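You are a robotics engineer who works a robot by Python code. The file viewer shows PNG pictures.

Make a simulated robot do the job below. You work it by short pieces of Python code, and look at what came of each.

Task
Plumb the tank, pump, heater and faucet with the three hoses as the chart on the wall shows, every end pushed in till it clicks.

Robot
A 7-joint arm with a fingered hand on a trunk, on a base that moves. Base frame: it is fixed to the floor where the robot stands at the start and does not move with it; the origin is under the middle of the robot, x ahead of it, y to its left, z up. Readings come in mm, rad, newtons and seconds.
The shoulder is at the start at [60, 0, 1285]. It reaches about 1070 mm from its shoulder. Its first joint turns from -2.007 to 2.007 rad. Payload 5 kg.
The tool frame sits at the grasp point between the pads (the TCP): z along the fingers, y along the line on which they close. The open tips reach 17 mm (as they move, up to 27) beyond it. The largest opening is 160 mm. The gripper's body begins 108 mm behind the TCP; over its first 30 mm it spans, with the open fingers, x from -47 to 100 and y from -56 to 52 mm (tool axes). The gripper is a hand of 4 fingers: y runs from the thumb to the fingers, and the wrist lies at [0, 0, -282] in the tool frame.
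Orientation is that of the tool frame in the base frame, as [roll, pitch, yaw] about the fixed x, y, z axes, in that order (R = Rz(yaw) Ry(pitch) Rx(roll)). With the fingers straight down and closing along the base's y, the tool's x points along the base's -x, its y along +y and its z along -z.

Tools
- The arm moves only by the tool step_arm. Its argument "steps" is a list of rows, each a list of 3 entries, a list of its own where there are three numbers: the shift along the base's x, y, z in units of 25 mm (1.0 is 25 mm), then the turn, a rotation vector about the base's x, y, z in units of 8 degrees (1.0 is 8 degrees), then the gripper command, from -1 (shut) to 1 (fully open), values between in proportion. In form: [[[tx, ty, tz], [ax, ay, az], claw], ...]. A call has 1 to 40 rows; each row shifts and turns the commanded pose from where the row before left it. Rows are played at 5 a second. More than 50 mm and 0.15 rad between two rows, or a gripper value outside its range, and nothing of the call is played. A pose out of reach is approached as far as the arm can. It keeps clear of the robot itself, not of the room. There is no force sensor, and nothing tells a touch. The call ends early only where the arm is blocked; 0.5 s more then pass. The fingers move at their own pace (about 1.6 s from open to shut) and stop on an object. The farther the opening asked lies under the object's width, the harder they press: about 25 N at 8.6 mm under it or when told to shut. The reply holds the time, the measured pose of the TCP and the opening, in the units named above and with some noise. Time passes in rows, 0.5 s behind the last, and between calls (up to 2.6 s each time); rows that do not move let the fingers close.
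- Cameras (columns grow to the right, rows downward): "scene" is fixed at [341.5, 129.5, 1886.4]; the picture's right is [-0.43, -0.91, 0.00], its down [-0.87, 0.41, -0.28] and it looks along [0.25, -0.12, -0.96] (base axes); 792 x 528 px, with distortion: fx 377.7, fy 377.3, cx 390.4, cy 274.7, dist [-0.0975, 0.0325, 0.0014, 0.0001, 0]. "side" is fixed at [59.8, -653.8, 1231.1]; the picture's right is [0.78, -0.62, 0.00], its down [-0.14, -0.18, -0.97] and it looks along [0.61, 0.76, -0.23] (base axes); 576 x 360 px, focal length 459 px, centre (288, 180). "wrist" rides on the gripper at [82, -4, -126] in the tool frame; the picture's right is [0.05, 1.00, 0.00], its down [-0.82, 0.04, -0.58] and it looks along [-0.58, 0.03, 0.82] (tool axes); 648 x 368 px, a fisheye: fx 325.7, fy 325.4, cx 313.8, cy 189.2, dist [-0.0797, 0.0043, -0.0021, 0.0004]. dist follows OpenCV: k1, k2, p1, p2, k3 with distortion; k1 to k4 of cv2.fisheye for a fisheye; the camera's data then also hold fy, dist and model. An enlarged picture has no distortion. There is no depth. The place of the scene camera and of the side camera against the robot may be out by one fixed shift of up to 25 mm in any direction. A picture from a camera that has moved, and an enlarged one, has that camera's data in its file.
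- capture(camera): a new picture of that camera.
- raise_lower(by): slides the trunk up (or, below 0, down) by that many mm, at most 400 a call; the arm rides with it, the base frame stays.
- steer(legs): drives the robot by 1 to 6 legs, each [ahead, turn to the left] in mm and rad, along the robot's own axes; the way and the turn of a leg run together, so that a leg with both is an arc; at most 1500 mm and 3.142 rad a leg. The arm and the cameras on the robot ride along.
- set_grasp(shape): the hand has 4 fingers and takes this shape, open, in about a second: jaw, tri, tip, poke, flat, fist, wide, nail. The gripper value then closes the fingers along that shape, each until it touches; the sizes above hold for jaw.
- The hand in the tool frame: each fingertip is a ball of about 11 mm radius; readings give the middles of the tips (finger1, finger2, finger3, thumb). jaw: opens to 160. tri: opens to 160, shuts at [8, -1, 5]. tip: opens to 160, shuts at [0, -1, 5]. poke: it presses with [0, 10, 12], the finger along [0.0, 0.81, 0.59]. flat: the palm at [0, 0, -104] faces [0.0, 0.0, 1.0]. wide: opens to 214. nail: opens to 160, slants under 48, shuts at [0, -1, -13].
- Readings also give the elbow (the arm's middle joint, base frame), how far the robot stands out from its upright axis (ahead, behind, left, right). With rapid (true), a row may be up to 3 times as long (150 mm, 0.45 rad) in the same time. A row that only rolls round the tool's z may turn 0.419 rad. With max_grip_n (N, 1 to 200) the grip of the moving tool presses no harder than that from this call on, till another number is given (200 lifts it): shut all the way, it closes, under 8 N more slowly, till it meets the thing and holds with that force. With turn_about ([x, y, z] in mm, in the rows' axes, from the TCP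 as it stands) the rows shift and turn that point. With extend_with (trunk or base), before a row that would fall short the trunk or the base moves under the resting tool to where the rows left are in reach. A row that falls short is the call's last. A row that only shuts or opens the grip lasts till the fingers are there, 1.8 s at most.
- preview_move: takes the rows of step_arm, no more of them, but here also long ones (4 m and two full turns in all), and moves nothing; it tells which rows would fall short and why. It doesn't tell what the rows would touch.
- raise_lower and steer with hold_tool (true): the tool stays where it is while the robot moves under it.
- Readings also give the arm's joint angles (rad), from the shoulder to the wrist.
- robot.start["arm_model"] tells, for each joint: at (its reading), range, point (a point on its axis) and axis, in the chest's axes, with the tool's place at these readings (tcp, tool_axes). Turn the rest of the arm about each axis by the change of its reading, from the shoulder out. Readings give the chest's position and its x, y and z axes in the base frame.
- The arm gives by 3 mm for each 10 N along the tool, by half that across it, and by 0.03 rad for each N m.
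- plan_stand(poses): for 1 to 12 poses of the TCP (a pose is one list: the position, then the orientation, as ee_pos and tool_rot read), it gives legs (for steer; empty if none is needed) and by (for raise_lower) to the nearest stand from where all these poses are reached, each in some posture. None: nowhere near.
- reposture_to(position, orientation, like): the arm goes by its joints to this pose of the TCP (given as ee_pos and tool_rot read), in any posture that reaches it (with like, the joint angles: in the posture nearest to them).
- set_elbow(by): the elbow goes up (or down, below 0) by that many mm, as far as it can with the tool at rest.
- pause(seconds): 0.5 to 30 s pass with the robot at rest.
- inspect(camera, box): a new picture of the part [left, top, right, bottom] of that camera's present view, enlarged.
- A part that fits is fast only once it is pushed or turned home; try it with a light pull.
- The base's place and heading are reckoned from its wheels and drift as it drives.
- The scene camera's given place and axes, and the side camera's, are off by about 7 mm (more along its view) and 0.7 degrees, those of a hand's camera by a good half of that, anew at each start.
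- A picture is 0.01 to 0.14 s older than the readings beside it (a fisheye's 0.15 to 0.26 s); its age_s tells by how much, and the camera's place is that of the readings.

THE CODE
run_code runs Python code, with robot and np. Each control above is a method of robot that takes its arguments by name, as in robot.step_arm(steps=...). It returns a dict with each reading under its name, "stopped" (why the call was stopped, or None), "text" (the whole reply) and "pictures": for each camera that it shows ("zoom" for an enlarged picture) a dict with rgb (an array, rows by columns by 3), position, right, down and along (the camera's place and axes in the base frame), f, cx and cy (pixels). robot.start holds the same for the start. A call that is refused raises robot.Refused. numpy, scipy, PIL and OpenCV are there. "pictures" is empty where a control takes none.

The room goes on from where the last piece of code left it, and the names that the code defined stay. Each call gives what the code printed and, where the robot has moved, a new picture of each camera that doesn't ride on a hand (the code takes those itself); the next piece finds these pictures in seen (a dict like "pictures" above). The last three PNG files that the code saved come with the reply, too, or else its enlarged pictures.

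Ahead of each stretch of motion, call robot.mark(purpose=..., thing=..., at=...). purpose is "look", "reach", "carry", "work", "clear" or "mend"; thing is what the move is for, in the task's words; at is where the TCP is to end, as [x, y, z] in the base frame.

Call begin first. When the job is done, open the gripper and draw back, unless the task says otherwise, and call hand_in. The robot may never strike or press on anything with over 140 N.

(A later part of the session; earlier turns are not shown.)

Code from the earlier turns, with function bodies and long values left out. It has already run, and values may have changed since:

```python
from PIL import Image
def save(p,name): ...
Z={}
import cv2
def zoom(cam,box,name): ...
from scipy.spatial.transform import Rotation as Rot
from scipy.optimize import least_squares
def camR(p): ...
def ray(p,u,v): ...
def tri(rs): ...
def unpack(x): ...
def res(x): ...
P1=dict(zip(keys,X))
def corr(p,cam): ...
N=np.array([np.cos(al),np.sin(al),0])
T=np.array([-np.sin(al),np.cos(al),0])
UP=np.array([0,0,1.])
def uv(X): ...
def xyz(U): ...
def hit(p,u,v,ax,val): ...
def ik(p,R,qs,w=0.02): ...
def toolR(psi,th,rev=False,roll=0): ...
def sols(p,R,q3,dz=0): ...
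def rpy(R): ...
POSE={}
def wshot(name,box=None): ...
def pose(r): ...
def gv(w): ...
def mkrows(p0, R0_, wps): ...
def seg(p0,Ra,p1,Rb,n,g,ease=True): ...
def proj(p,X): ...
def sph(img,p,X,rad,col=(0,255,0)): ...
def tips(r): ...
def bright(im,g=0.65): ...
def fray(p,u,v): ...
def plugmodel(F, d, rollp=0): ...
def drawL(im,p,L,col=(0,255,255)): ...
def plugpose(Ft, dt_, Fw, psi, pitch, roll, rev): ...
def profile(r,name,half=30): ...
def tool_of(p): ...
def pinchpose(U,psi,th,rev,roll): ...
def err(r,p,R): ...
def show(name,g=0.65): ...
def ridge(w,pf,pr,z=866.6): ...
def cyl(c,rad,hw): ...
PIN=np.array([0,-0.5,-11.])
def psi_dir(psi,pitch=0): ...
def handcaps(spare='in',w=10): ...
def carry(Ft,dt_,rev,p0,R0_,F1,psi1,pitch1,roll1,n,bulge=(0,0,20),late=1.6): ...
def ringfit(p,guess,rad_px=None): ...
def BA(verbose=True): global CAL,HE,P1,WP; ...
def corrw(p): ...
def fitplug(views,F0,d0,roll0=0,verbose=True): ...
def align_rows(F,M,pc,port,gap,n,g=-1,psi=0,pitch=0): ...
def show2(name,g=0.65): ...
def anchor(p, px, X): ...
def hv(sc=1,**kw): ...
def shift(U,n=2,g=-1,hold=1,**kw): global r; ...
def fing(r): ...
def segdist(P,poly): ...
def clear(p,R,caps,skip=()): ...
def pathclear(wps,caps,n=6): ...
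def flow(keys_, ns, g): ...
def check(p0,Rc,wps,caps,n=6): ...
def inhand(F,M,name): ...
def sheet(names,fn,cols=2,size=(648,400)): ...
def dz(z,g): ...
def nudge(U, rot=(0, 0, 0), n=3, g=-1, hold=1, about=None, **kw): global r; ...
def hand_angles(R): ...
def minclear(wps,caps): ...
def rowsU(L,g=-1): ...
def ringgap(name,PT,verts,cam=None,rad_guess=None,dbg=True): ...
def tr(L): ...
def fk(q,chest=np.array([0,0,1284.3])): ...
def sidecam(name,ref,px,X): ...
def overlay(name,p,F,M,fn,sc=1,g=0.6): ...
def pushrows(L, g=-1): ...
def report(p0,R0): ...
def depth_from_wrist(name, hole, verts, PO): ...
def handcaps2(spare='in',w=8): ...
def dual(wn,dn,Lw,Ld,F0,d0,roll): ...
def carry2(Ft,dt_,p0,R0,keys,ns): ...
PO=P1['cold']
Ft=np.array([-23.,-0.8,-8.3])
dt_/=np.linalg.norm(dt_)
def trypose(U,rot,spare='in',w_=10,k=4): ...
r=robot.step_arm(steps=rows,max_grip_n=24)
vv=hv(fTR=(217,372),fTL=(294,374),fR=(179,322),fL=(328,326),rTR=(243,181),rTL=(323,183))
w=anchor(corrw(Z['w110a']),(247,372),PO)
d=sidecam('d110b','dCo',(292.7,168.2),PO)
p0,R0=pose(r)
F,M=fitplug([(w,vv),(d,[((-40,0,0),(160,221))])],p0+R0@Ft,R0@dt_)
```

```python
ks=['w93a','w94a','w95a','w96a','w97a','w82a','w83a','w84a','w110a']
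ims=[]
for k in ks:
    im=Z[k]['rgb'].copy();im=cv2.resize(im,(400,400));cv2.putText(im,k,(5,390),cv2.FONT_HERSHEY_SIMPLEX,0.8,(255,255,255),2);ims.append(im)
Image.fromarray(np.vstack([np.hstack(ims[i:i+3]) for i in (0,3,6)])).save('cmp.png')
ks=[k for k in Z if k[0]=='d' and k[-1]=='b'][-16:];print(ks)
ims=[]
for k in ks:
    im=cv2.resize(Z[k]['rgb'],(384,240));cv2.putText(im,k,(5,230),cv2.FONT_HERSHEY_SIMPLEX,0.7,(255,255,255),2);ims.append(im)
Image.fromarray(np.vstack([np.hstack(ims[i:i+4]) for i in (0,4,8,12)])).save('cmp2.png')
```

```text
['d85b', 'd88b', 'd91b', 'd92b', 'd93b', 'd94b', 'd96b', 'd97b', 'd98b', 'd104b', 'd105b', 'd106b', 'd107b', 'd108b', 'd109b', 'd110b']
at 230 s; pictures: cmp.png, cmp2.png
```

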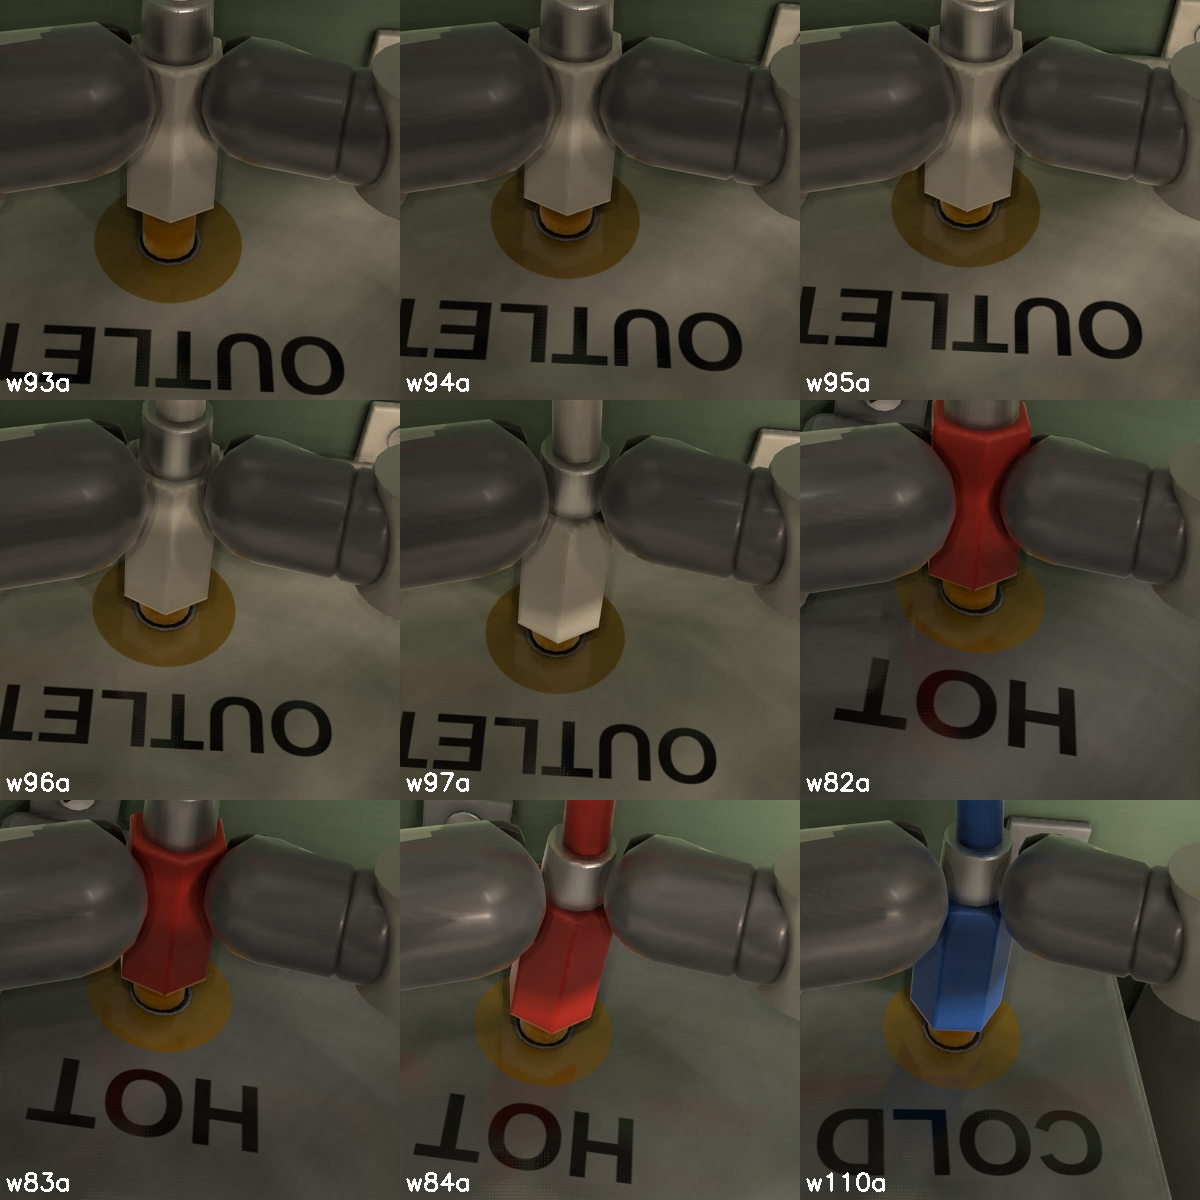

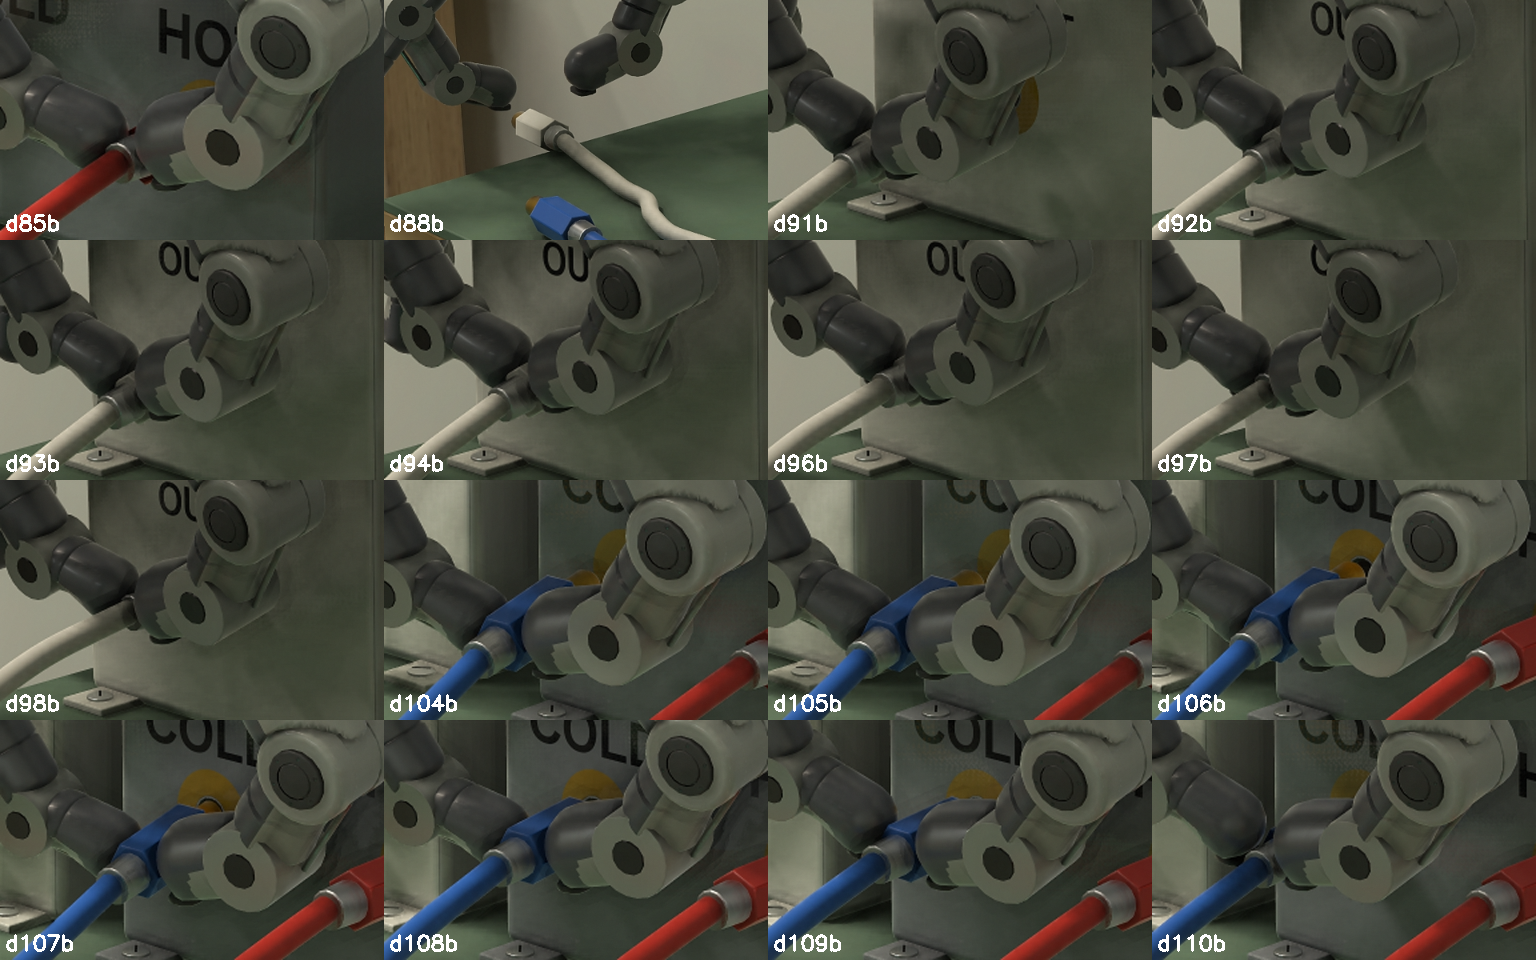

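```python
def ferr(name,hole,verts,PX):
    w=anchor(corrw(Z[name]),hole,PX)
    def fr(x):
        dv=psi_dir(x[1],x[2]);s_=np.cross(UP,dv);s_/=np.linalg.norm(s_);M=np.stack([dv,s_,np.cross(dv,s_)],1)@Rot.from_rotvec([np.deg2rad(x[3]),0,0]).as_matrix()
        return PX+1.5*N-(14-x[0]+1.5)*dv+x[4]*T,M
    def res(x):
        F,M=fr(x);return np.r_[np.concatenate([proj(w,F+M@np.array(l,float))-px for l,px in verts])/2,(x[2]-5)/4,x[4]/0.4]
    s=least_squares(res,[5,5,5,0,0]);F,M=fr(s.x);pp,RR=tool_of(Z[name]);sh=w['position']-corrw(Z[name])['position']
    print(name,np.round(s.x,1),'ferrule mid in tool',np.round(RR.T@(F-35*M[:,0]-pp-sh),1),'pinch',np.round(uv(pp+RR@PIN),1));hand_angles(RR)
ferr('w110a',(247,372),vv,PO)
ferr('w97a',(251,385),hv(fT=(254,392),fUR=(191,365),fUL=(326,371),rT=(283,211)),P1['tank'])
ferr('w84a',(235,372),hv(fT=(248,379),fUR=(180,345),fUL=(314,352),rT=(288,191)),P1['hot'])
print(r['text'][:1500])
```

```text
anchor shift [-0.04  0.42  0.06]
w110a [5.4 3.2 5.9 2.  0.1] ferrule mid in tool [-0.3 -1.1  2.4] pinch [687.4  59.4 915.5]
hand heading 6.7 lean 11.1 roll 6.1  y-axis yaw 7.9
anchor shift [0.28 2.3  0.57]
w97a [ 5.3 -0.6  7.  -1.1  0.1] ferrule mid in tool [-2.5 -0.7  1.7] pinch [684.7 197.7 912.9]
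hand heading 3.1 lean 12.8 roll -0.2  y-axis yaw 3.1
anchor shift [-0.08  1.21 -0.  ]
w84a [ 4.4  0.7  5.3 -6.8  0.1] ferrule mid in tool [-0.2 -0.5  2.1] pinch [686.2 -18.5 915.6]
hand heading 7.7 lean 10.9 roll -2.9  y-axis yaw 7.1
time_s: 230.1
ee_pos: [670.2, 168.1, 904.6]
tool_rot: [3.034, 0.195, -2.861]
gripper_width: 5.7
shape: nail
fingertips: [[30.5, 125.3, -14.7], [0.1, 12.2, -11.3], [-29.1, 123.9, -15.4], [-0.6, -18.4, -12.5]]
joint angles: [0.016, 0.951, 0.314, 1.642, -0.431, 0.471, -1.553]
elbow: [397.3, 8.9, 1478.5]
joints allow a turn about the tool's z of: [5.934, -1.92]
trunk travel left (down, up): [-894.0, 96.0]
robot x, y, heading: [2.1, 0.7, -0.002]
stands out: [704.0, 302.0, 345.0, 345.0]
chest position: [-0.5, 0.5, 1284.2]
chest axes: [[1.0, 0.0, 0.0], [0.0, 1.0, -0.0001], [0.0, 0.0001, 1.0]]
at 230 s; pictures: none, as the robot has not moved
```

```python
p0,R0=pose(r)
rows=pushrows([((0.3,0.2,-0.2),(0,0,0))]*3+[((3.4,0.5,0.55),(0,0,0))]*5)+[[[0,0,0],[0,0,0],-1]]
r=robot.step_arm(steps=rows,max_grip_n=25);report(p0,R0)
wshot('w111a',[244,150,384,290]);wshot('w111c',[264,195,334,265]);zoom('side',[256,202,304,232],'d111b')
```

```text
t 232.4 pinch moved [12.58  1.92  0.3 ] at [698.97  60.82 915.57] tilt [-0.9 -0.6] w 4.6 None
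hand heading 5.7 lean 10.9 roll 6.5  y-axis yaw 7.0
w111a [ 586.5  127.6 1011. ] 1417.8 322.9 177.8
w111c [ 586.5  127.6 1011. ] 2417.3 438.3 11.2
d111b (360, 576, 3) 5507.5 384.0 -264.0
at 232 s; pictures: scene, side, w111a.png, w111c.png, d111b.png
```

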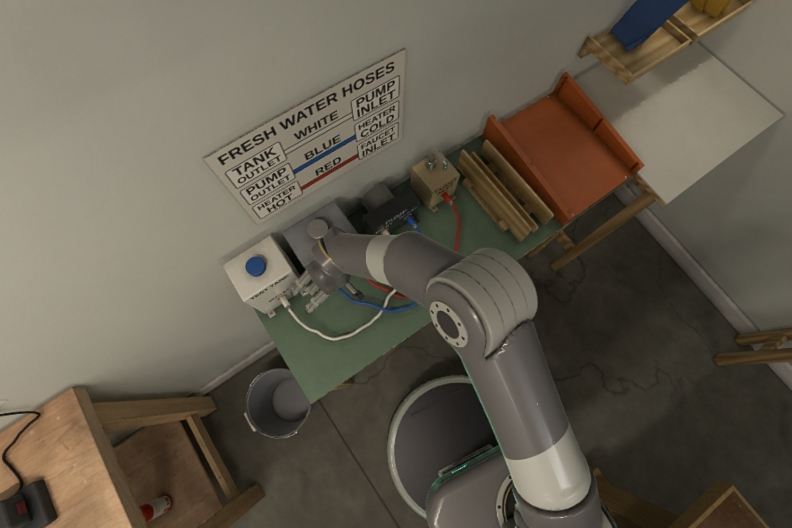

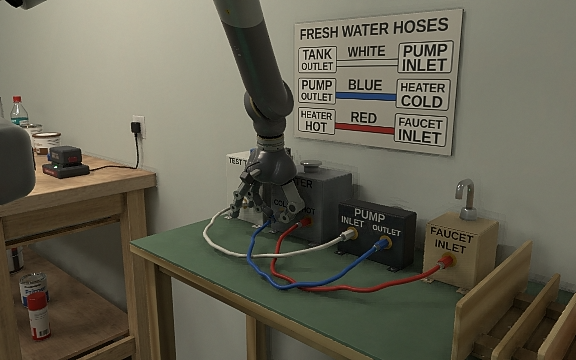

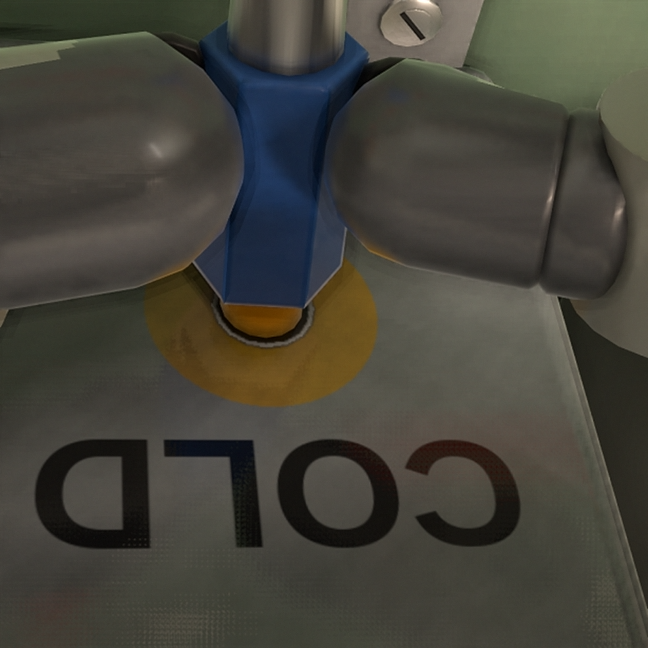

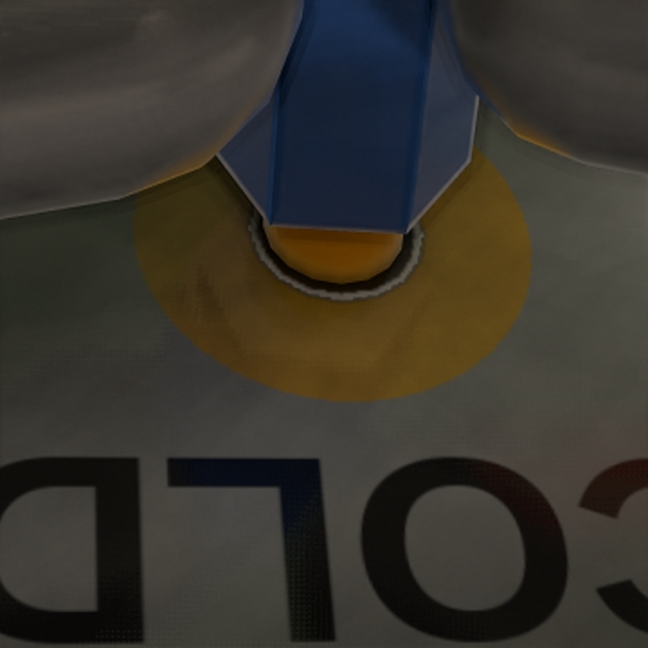

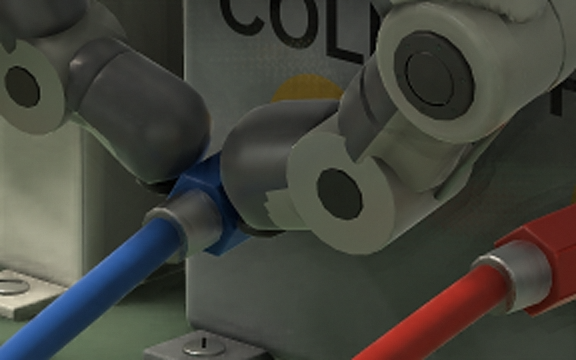

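```python
vv=hv(fTR=(224,303),fTL=(305,307),fR=(193,263),fL=(343,263),rTR=(243,91),rTL=(331,97))
ferr('w111a',(264,308),vv,PO)
w=anchor(corrw(Z['w111a']),(264,308),PO)
d=sidecam('d111b','dCo',(292.7,168.2),PO)
p0,R0=pose(r)
F,M=fitplug([(w,vv),(d,hv(rTL=(184,174),rTR=(220,185),rBR=(218,254))+[((-40,0,0),(166,236))])],p0+R0@Ft,R0@dt_)
print('e',uv(F+14*M[:,0]-PO),'hex rear in tool',R0.T@(F-30*M[:,0]-p0),r['fingertips'])
zoom('side',[268,208,292,226],'d111z');wshot('w111r',[270,150,350,215])
```

```text
anchor shift [0.94 0.42 1.28]
w111a [ 6.5  3.9  7.5  4.8 -0.1] ferrule mid in tool [10.1 -1.   3.1] pinch [697.8  59.5 915.8]
hand heading 5.6 lean 10.9 roll 6.5  y-axis yaw 6.9
anchor shift [0.94 0.42 1.28]
anchor shift [-0.14  0.22  0.17]
F [726.98  62.94 905.15] tip [740.83  64.01 906.83] psi 4.4 pitch 6.9 roll 5.3 res [ 0.3  0.4  0.2  0.3 -0.4 -0.6  0.1  0.2 -0.5  0.4 -0.2  0.3 -0.6 -0.2 -0.5  0.1  0.2  1.1  0.1 -0.2]
e [ 7.4   0.64 -0.28] hex rear in tool [ 4.32 -2.06  2.36] [[29.8, 95.0, 4.8], [0.1, 12.2, -11.3], [-30.1, 95.9, 2.7], [-0.6, -18.4, -12.5]]
d111z (360, 576, 3) 7343.4 416.0 -412.0
w111r [ 586.5  127.6 1011. ] 2417.3 352.5 374.6
at 232 s; pictures: d111z.png, w111r.png
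```

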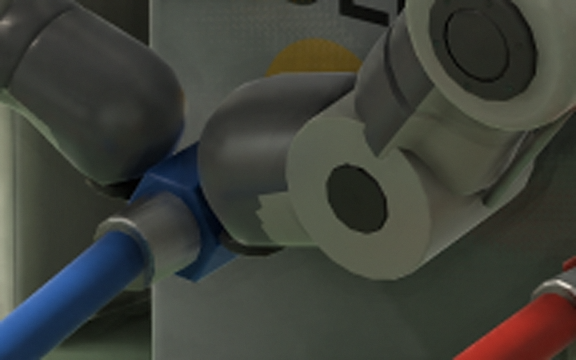

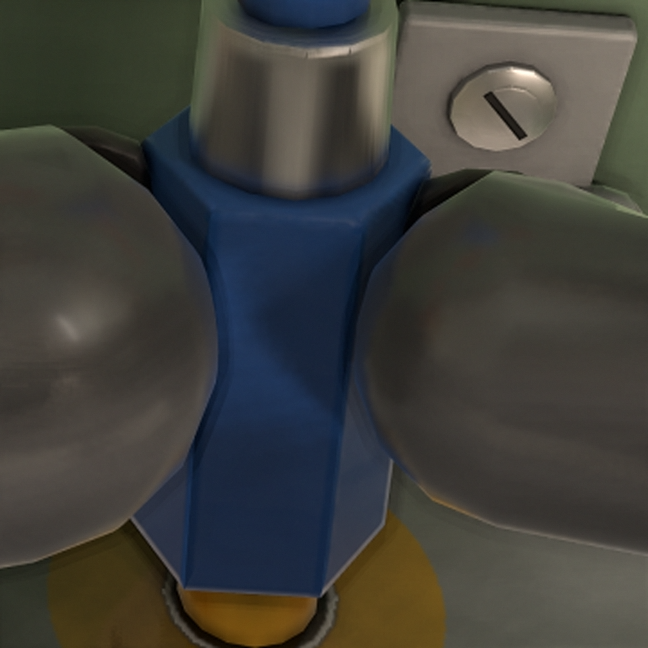

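```python
p0,R0=pose(r)
print(gv(15))
for rot in [(0,0,0),(1.5,0,0),(1.5,2,0),(3,2,0),(2,3,0)]:
    trypose((-10.5,-1,-7.5),rot,'out',15,k=4)
for rot in [(0,0,0),(1.5,2,0),(-2,0,0)]:
    trypose((-10.5,-1,-7.5),rot,'in',12,k=3);trypose((-2,2,-4),rot,'in',12,k=4)
```

```text
-0.8125
(-10.5, -1, -7.5) (0, 0, 0) out pinch [688.5  59.8 908.1] [(('spare+30', 'white'), np.float64(5.4)), (('thumb', 'red'), np.float64(6.7)), (('spare-30', 'white'), np.float64(12.7)), (('palm', 'heater'), np.float64(15.1))]
(-10.5, -1, -7.5) (1.5, 0, 0) out pinch [688.5  59.8 908.1] [(('thumb', 'red'), np.float64(5.4)), (('spare+30', 'white'), np.float64(8.3)), (('palm', 'heater'), np.float64(14.7)), (('spare-30', 'white'), np.float64(15.8))]
(-10.5, -1, -7.5) (1.5, 2, 0) out pinch [688.5  59.8 908.1] [(('thumb', 'red'), np.float64(5.4)), (('spare+30', 'white'), np.float64(9.7)), (('palm', 'heater'), np.float64(10.9)), (('spare-30', 'white'), np.float64(15.4))]
(-10.5, -1, -7.5) (3, 2, 0) out pinch [688.5  59.8 908.1] [(('thumb', 'red'), np.float64(4.2)), (('palm', 'heater'), np.float64(10.4)), (('spare+30', 'white'), np.float64(12.6)), (('fin', 'heater'), np.float64(18.3))]
(-10.5, -1, -7.5) (2, 3, 0) out pinch [688.5  59.8 908.1] [(('thumb', 'red'), np.float64(4.9)), (('palm', 'heater'), np.float64(8.8)), (('spare+30', 'white'), np.float64(11.3)), (('spare-30', 'white'), np.float64(16.2))]
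(-10.5, -1, -7.5) (0, 0, 0) in pinch [688.5  59.8 908.1] [(('thumb', 'red'), np.float64(7.7)), (('spare-30', 'tank'), np.float64(13.2)), (('palm', 'heater'), np.float64(15.1))]
(-2, 2, -4) (0, 0, 0) in pinch [697.   62.8 911.6] [(('spare-30', 'tank'), np.float64(4.7)), (('palm', 'heater'), np.float64(9.3)), (('thumb', 'red'), np.float64(12.1)), (('spare-30', 'heater'), np.float64(14.3))]
(-10.5, -1, -7.5) (1.5, 2, 0) in pinch [688.5  59.8 908.1] [(('thumb', 'red'), np.float64(6.4)), (('palm', 'heater'), np.float64(10.9)), (('spare-30', 'tank'), np.float64(13.1))]
(-2, 2, -4) (1.5, 2, 0) in pinch [697.   62.8 911.6] [(('spare-30', 'tank'), np.float64(4.6)), (('palm', 'heater'), np.float64(5.2)), (('thumb', 'red'), np.float64(10.8)), (('spare-30', 'heater'), np.float64(10.8))]
(-10.5, -1, -7.5) (-2, 0, 0) in pinch [688.5  59.8 908.1] [(('thumb', 'red'), np.float64(9.2)), (('spare-30', 'tank'), np.float64(13.2)), (('palm', 'heater'), np.float64(15.7))]
(-2, 2, -4) (-2, 0, 0) in pinch [697.   62.8 911.6] [(('spare-30', 'tank'), np.float64(4.7)), (('palm', 'heater'), np.float64(10.1)), (('thumb', 'red'), np.float64(13.4)), (('spare-30', 'heater'), np.float64(14.6))]
at 232 s; pictures: none, as the robot has not moved
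```

```python
p0,R0=pose(r)
robot.mark(purpose='mend',thing='blue hose end at heater cold port: lower grip on the ferrule',at=[float(x) for x in p0+xyz((-10.5,-1,-7.5))])
rows=pushrows([((-4,-0.6,-1.2),(0,0,0)),((-1.3,-0.5,-0.6),(0,0,0)),((-3.5,-0.4,-0.3),(0,0,0)),((-4,-0.4,-1.6),(0,0,0)),((-2.3,-0.2,-3.2),(0,0,0)),((-0.6,0,-2.4),(0,0,0))],g=gv(15))
rows[0][2]=-1
rows+=[[[0,0,0],[0,0,0],gv(15)]]
r=robot.step_arm(steps=rows);report(p0,R0)
wshot('w112a',[244,150,384,290]);zoom('side',[256,202,304,232],'d112b');zoom('side',[222,180,312,240],'d112')
```

```text
t 234.3 pinch moved [-10.66   0.13  -7.62] at [688.31  60.95 907.96] tilt [0.1 0.1] w 16.0 None
hand heading 6.6 lean 11.3 roll 6.5  y-axis yaw 7.9
w112a [ 577.6  125.  1001.6] 1417.8 322.9 177.8
d112b (360, 576, 3) 5507.5 384.0 -264.0
d112 (360, 576, 3) 2753.8 414.0 0.0
at 234 s; pictures: scene, side, w112a.png, d112b.png, d112.png
```

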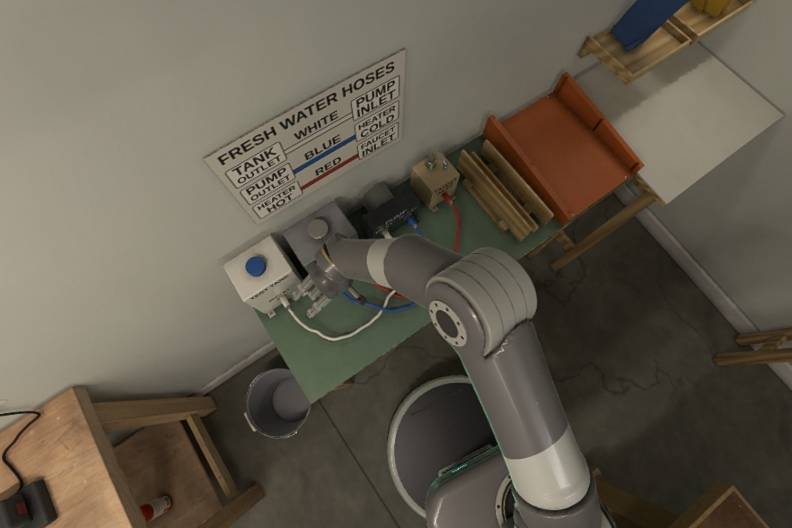

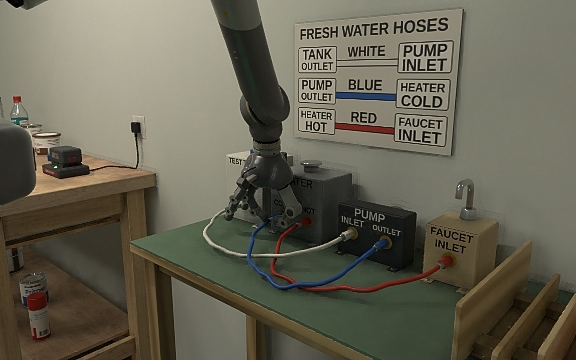

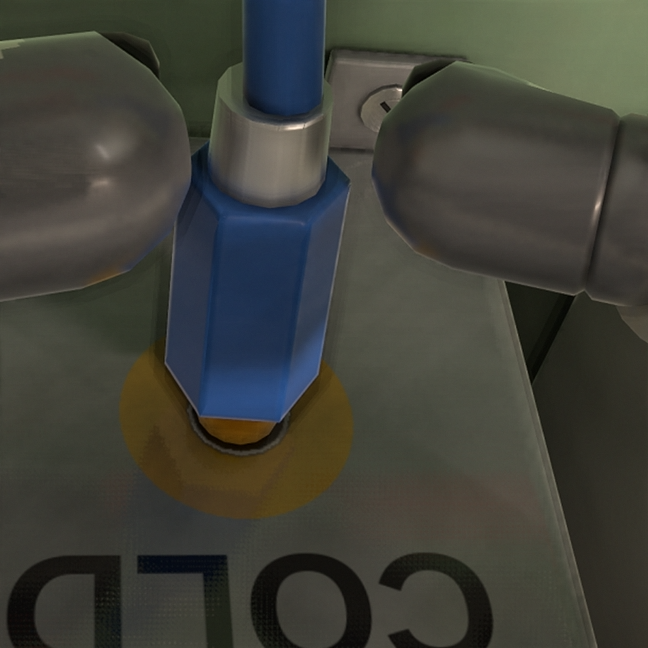

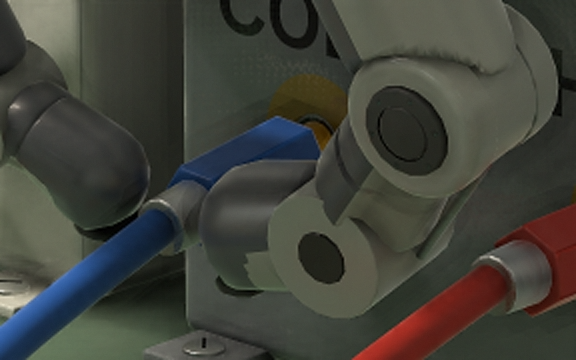

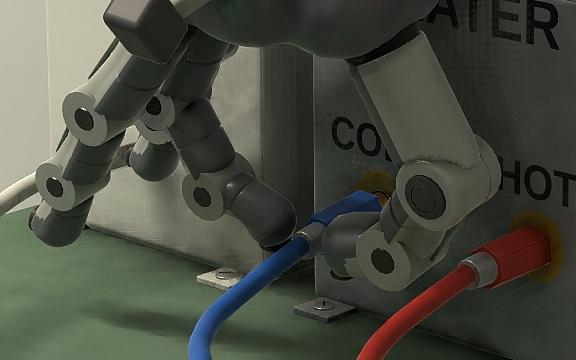

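```python
vv=hv(fTR=(200,416),fTL=(280,421),fR=(165,362),fL=(319,373),rTR=(218,219),rTL=(309,227),rL=(350,182))
ferr('w112a',(238,416),vv,PO)
w=anchor(corrw(Z['w112a']),(238,416),PO)
d=sidecam('d112b','dCo',(292.7,168.2),PO)
p0,R0=pose(r)
F,M=fitplug([(w,vv),(d,hv(fTL=(276,117),fTR=(311,125),rTL=(181,166),rTR=(217,176))+[((-40,0,0),(162,225))])],p0+R0@Ft,R0@dt_)
print('e',uv(F+14*M[:,0]-PO),'hex rear in tool',R0.T@(F-30*M[:,0]-p0),'ferrule',uv(F-36*M[:,0]),r['fingertips'])
```

```text
anchor shift [-0.04  1.75  0.45]
w112a [ 5.5  3.6  6.6  6.6 -0. ] ferrule mid in tool [-0.1 -2.5 -5.3] pinch [689.   60.  907.2]
hand heading 6.5 lean 11.3 roll 6.5  y-axis yaw 7.8
anchor shift [-0.04  1.75  0.45]
anchor shift [-0.14  0.22  0.17]
F [725.41  62.69 905.8 ] tip [739.31  63.77 907.04] psi 4.4 pitch 5.1 roll 5.5 res [-0.1  0.4  0.   0.3 -0.2  0.3  0.  -0.1 -0.5  1.  -0.4  0.8 -0.2  0.3 -0.4  0.1 -0.1  1.  -0.9  0.1 -0.7  0.7 -0.1  0.5]
e [ 5.88  0.4  -0.07] hex rear in tool [-6.1  -2.59 -5.08] ferrule [689.66  59.92 902.63] [[30.2, 105.8, -0.8], [-0.1, 18.4, -10.8], [-30.1, 107.1, -2.1], [-0.1, -22.5, -13.3]]
at 234 s; pictures: none, as the robot has not moved
```

```python
p0,R0=pose(r)
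robot.mark(purpose='work',thing='blue hose end into heater cold port',at=[float(x) for x in p0+xyz((8,2,2))])
rows=pushrows([((-0.3,-0.5,-2.0),(0,0,0)),((0,0,-0.2),(0,0,0)),((0.2,0.1,0),(0,0,0)),((0.3,0.1,0),(0,0,0)),((1,0.8,1.8),(0,0,0)),((1.5,0.8,2.0),(0,0,0))])+[[[0,0,0],[0,0,0],-1]]
rows[0][2]=gv(15)
r=robot.step_arm(steps=rows,max_grip_n=25);report(p0,R0)
wshot('w113a',[244,150,384,290]);zoom('side',[256,202,304,232],'d113b')
```

```text
t 236.4 pinch moved [ 2.6   1.54 -1.19] at [690.91  62.49 906.77] tilt [-0.2 -0.1] w 6.8 None
hand heading 6.3 lean 11.1 roll 6.4  y-axis yaw 7.6
w113a [ 578.   126.7 1002.2] 1417.8 322.9 177.8
d113b (360, 576, 3) 5507.5 384.0 -264.0
at 236 s; pictures: scene, side, w113a.png, d113b.png
```

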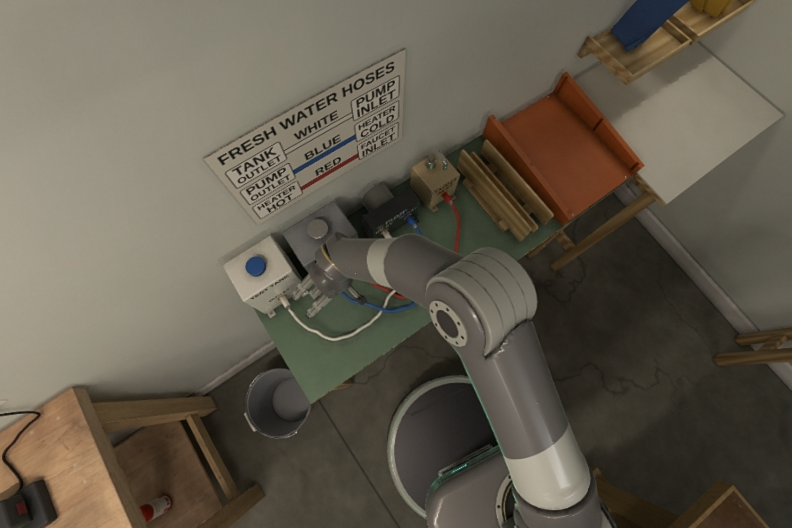

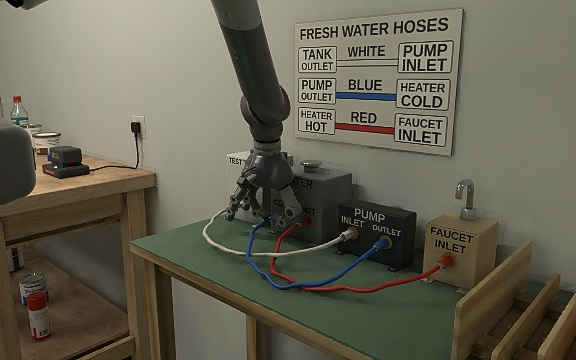

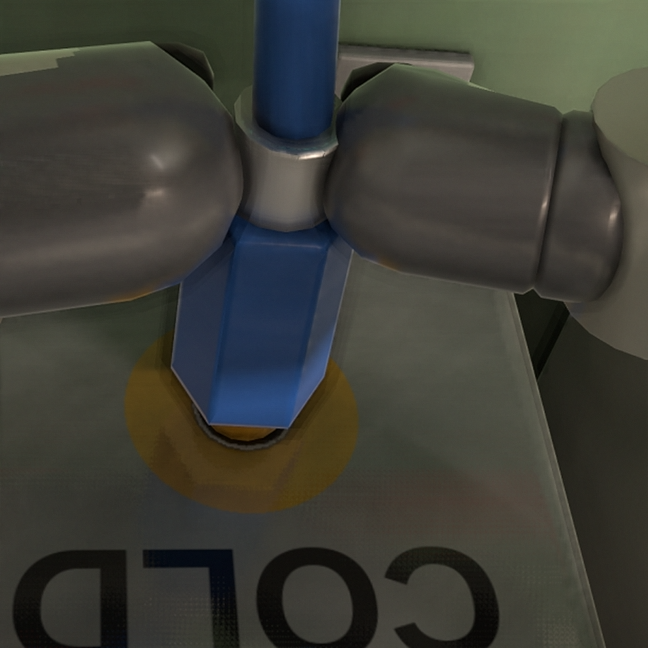

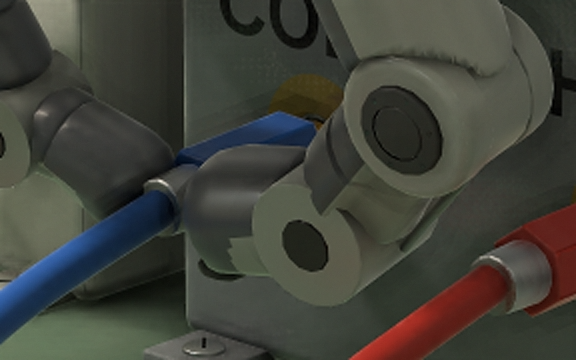

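```python
vv=hv(fTR=(209,424),fTL=(291,428),fR=(172,366),fL=(327,374),rTR=(235,243),rTL=(327,249))
ferr('w113a',(243,409),vv,PO)
w=anchor(corrw(Z['w113a']),(243,409),PO)
d=sidecam('d113b','dCo',(292.7,168.2),PO)
p0,R0=pose(r)
F,M=fitplug([(w,vv),(d,hv(fTL=(278,112),fTR=(313,121),rTL=(177,153))+[((-40,0,0),(162,203))])],p0+R0@Ft,R0@dt_)
print('e',uv(F+14*M[:,0]-PO),'hex rear in tool',R0.T@(F-30*M[:,0]-p0),'ferrule',uv(F-36*M[:,0]),r['fingertips'])
trypose((7,0.5,1),(0,0,0),'in',8,k=4)
```

```text
anchor shift [0.5  0.2  0.78]
w113a [6.5 2.5 2.3 4.2 0.1] ferrule mid in tool [-0.6 -0.8 -8. ] pinch [689.4  61.2 907.4]
hand heading 6.2 lean 11.1 roll 6.6  y-axis yaw 7.5
anchor shift [0.5  0.2  0.78]
anchor shift [-0.14  0.22  0.17]
F [726.47  63.15 906.45] tip [740.45  63.89 906.76] psi 3.0 pitch 1.3 roll 3.4 res [ 0.1  0.2 -0.1  0.  -0.1  0.2 -0.1 -0.1 -0.2  0.7 -0.2  0.5 -0.2  0.  -0.1  0.5 -0.2 -0.4 -0.6  1.1]
e [ 7.01  0.51 -0.34] hex rear in tool [-5.18 -2.23 -9.17] ferrule [690.53  61.28 905.66] [[30.4, 98.2, 3.1], [0.0, 11.6, -12.4], [-29.7, 98.8, 3.4], [-0.1, -18.5, -14.9]]
(7, 0.5, 1) (0, 0, 0) in pinch [697.9  63.  907.8] [(('spare-30', 'tank'), np.float64(4.8)), (('palm', 'heater'), np.float64(6.6)), (('thumb', 'red'), np.float64(11.4)), (('spare-30', 'heater'), np.float64(14.2))]
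at 236 s; pictures: none, as the robot has not moved
```

```python
p0,R0=pose(r)
rows=pushrows([((3.2,0.25,0.65),(0,0,0))]*5)+[[[0,0,0],[0,0,0],-1]]
r=robot.step_arm(steps=rows,max_grip_n=25);report(p0,R0)
wshot('w114a',[244,150,384,290]);wshot('w114c',[264,200,334,270]);zoom('side',[256,202,304,232],'d114b')
```

```text
t 237.7 pinch moved [6.39 0.39 1.9 ] at [697.3   62.88 908.67] tilt [-1.7 -0.3] w 7.2 None
hand heading 6.2 lean 10.9 roll 6.6  y-axis yaw 7.5
w114a [ 585.2  128.3 1004.1] 1417.8 322.9 177.8
w114c [ 585.2  128.3 1004.1] 2417.3 438.3 -27.2
d114b (360, 576, 3) 5507.5 384.0 -264.0
at 238 s; pictures: scene, side, w114a.png, w114c.png, d114b.png
```

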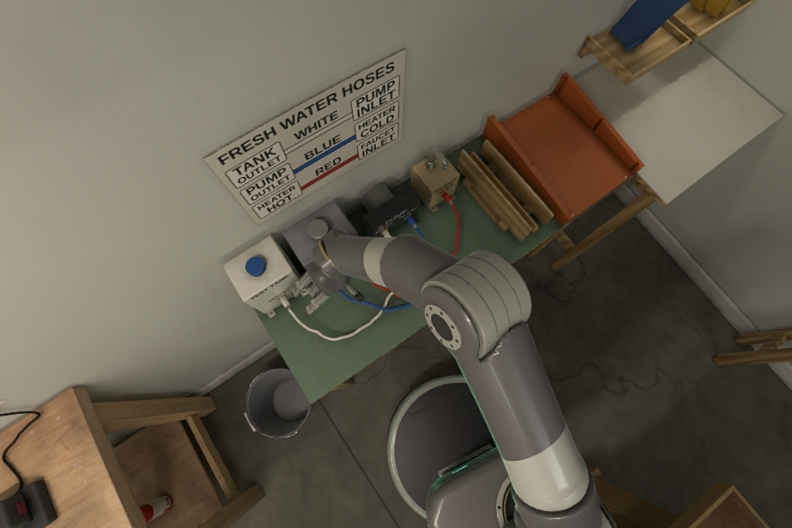

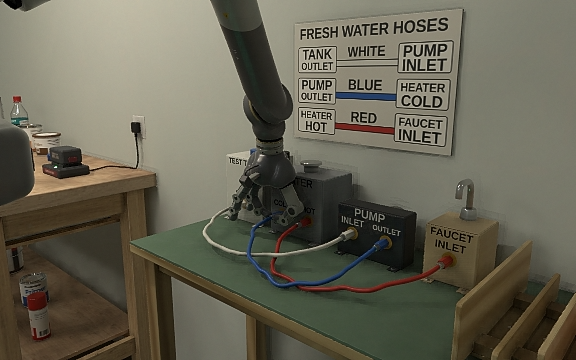

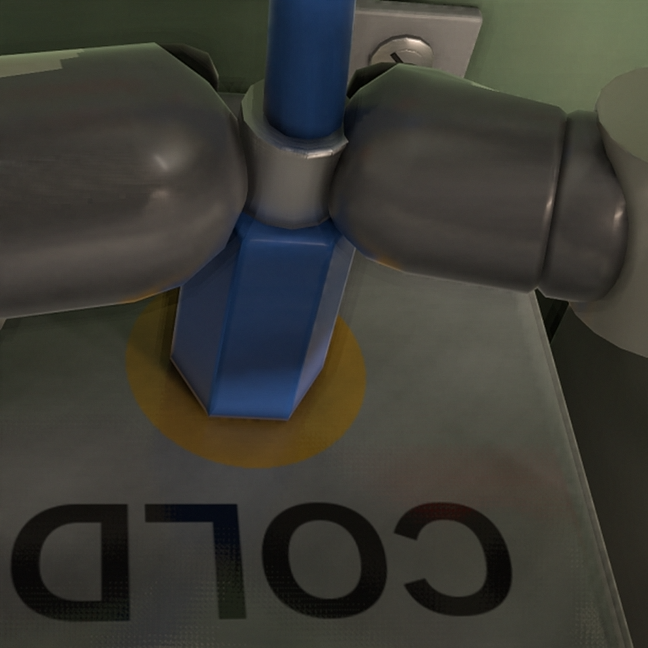

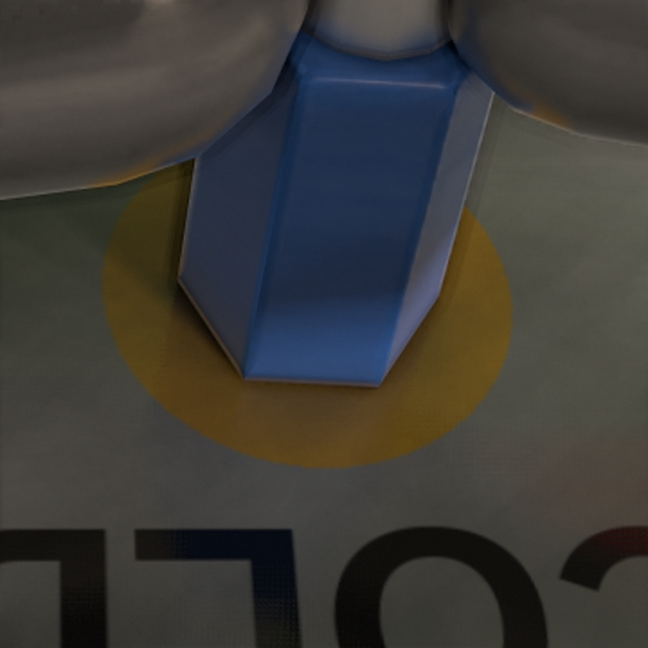

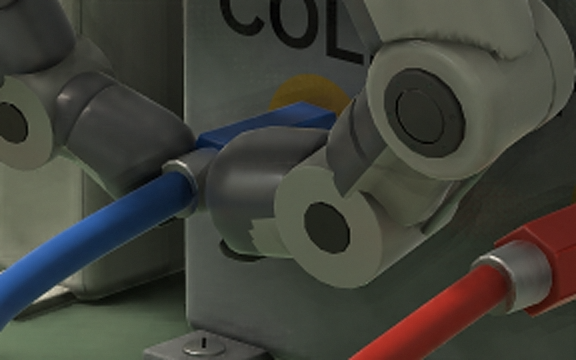

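```python
print(ringgap('w114c',PO,[(179,280),(245,379),(381,385),(440,293)]))
for k in ('w98c','w99c','w85c','w86c','w87c','w71c','w72c'):
    print(k,Z[k]['rgb'].shape)
ims=[]
for k in ('w114c','w98c','w99c','w85c','w86c','w72c'):
    im=cv2.resize(Z[k]['rgb'],(480,480));cv2.putText(im,k,(5,470),cv2.FONT_HERSHEY_SIMPLEX,0.8,(255,255,255),2);ims.append(im)
Image.fromarray(np.vstack([np.hstack(ims[i:i+3]) for i in (0,3)])).save('cmp.png')
```

```text
w114c ring n 66 centre off [ 0.   -0.79 -1.44] r 14.44 rms 0.01
-1.0:[9.1 8.3 8.5 9.7]; -0.5:[9.1 8.7 8.8 9.5]; 0.0:[9.1 9.  9.  9.4]; 0.5:[9.2 9.3 9.3 9.2]; 1.0:[9.2 9.7 9.5 9.1]; 1.5:[ 9.3 10.   9.8  9. ]; 2.0:[ 9.4 10.3 10.   9. ]; 2.5:[ 9.5 10.7 10.3  8.9]
[309.22 289.72]
w98c (648, 648, 3)
w99c (648, 648, 3)
w85c (648, 648, 3)
w86c (648, 648, 3)
w87c (648, 648, 3)
w71c (648, 648, 3)
w72c (648, 648, 3)
at 238 s; pictures: cmp.png
```

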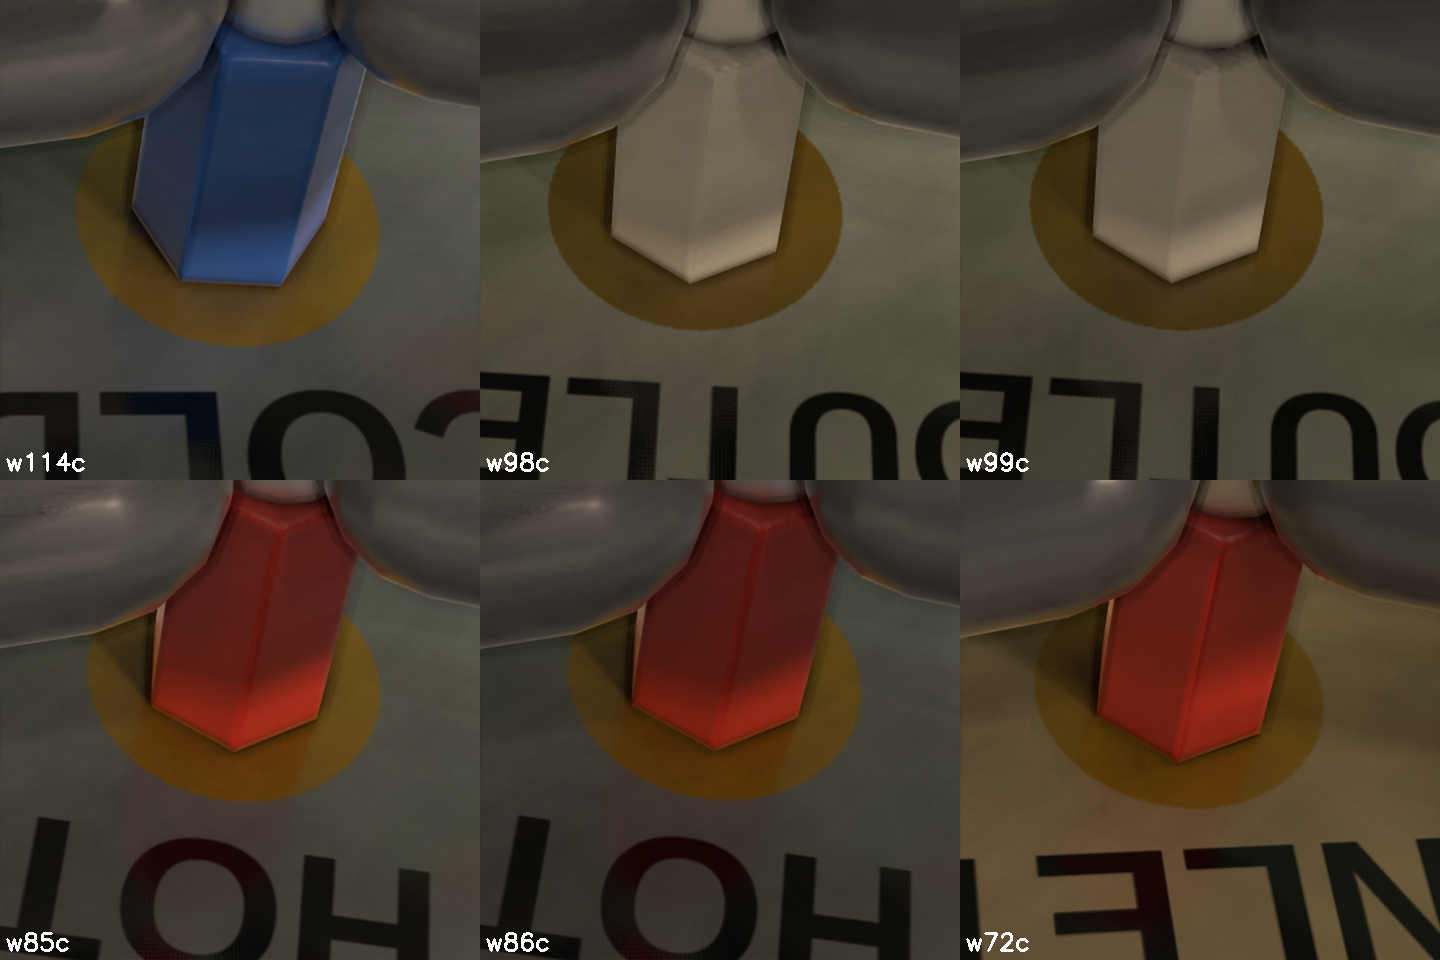

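```python
p0,R0=pose(r)
robot.mark(purpose='work',thing='light pull on the blue hose end at heater cold port',at=[float(x) for x in p0+xyz((-2,0,0))])
nudge([-16,-0.8,-2.6],n=4,hold=2)
wshot('w115a',[244,150,384,290]);wshot('w115c',[264,200,334,270]);zoom('side',[256,202,304,232],'d115b')
```

```text
t 239.0 pinch moved [-0.88 -2.51  1.18] at [696.42  60.37 909.86] tilt [0.6 0.1] width 6.7 None
w115a [ 584.3  126.3 1003. ] 1417.8 322.9 177.8
w115c [ 584.3  126.3 1003. ] 2417.3 438.3 -27.2
d115b (360, 576, 3) 5507.5 384.0 -264.0
at 239 s; pictures: scene, side, w115a.png, w115c.png, d115b.png
```

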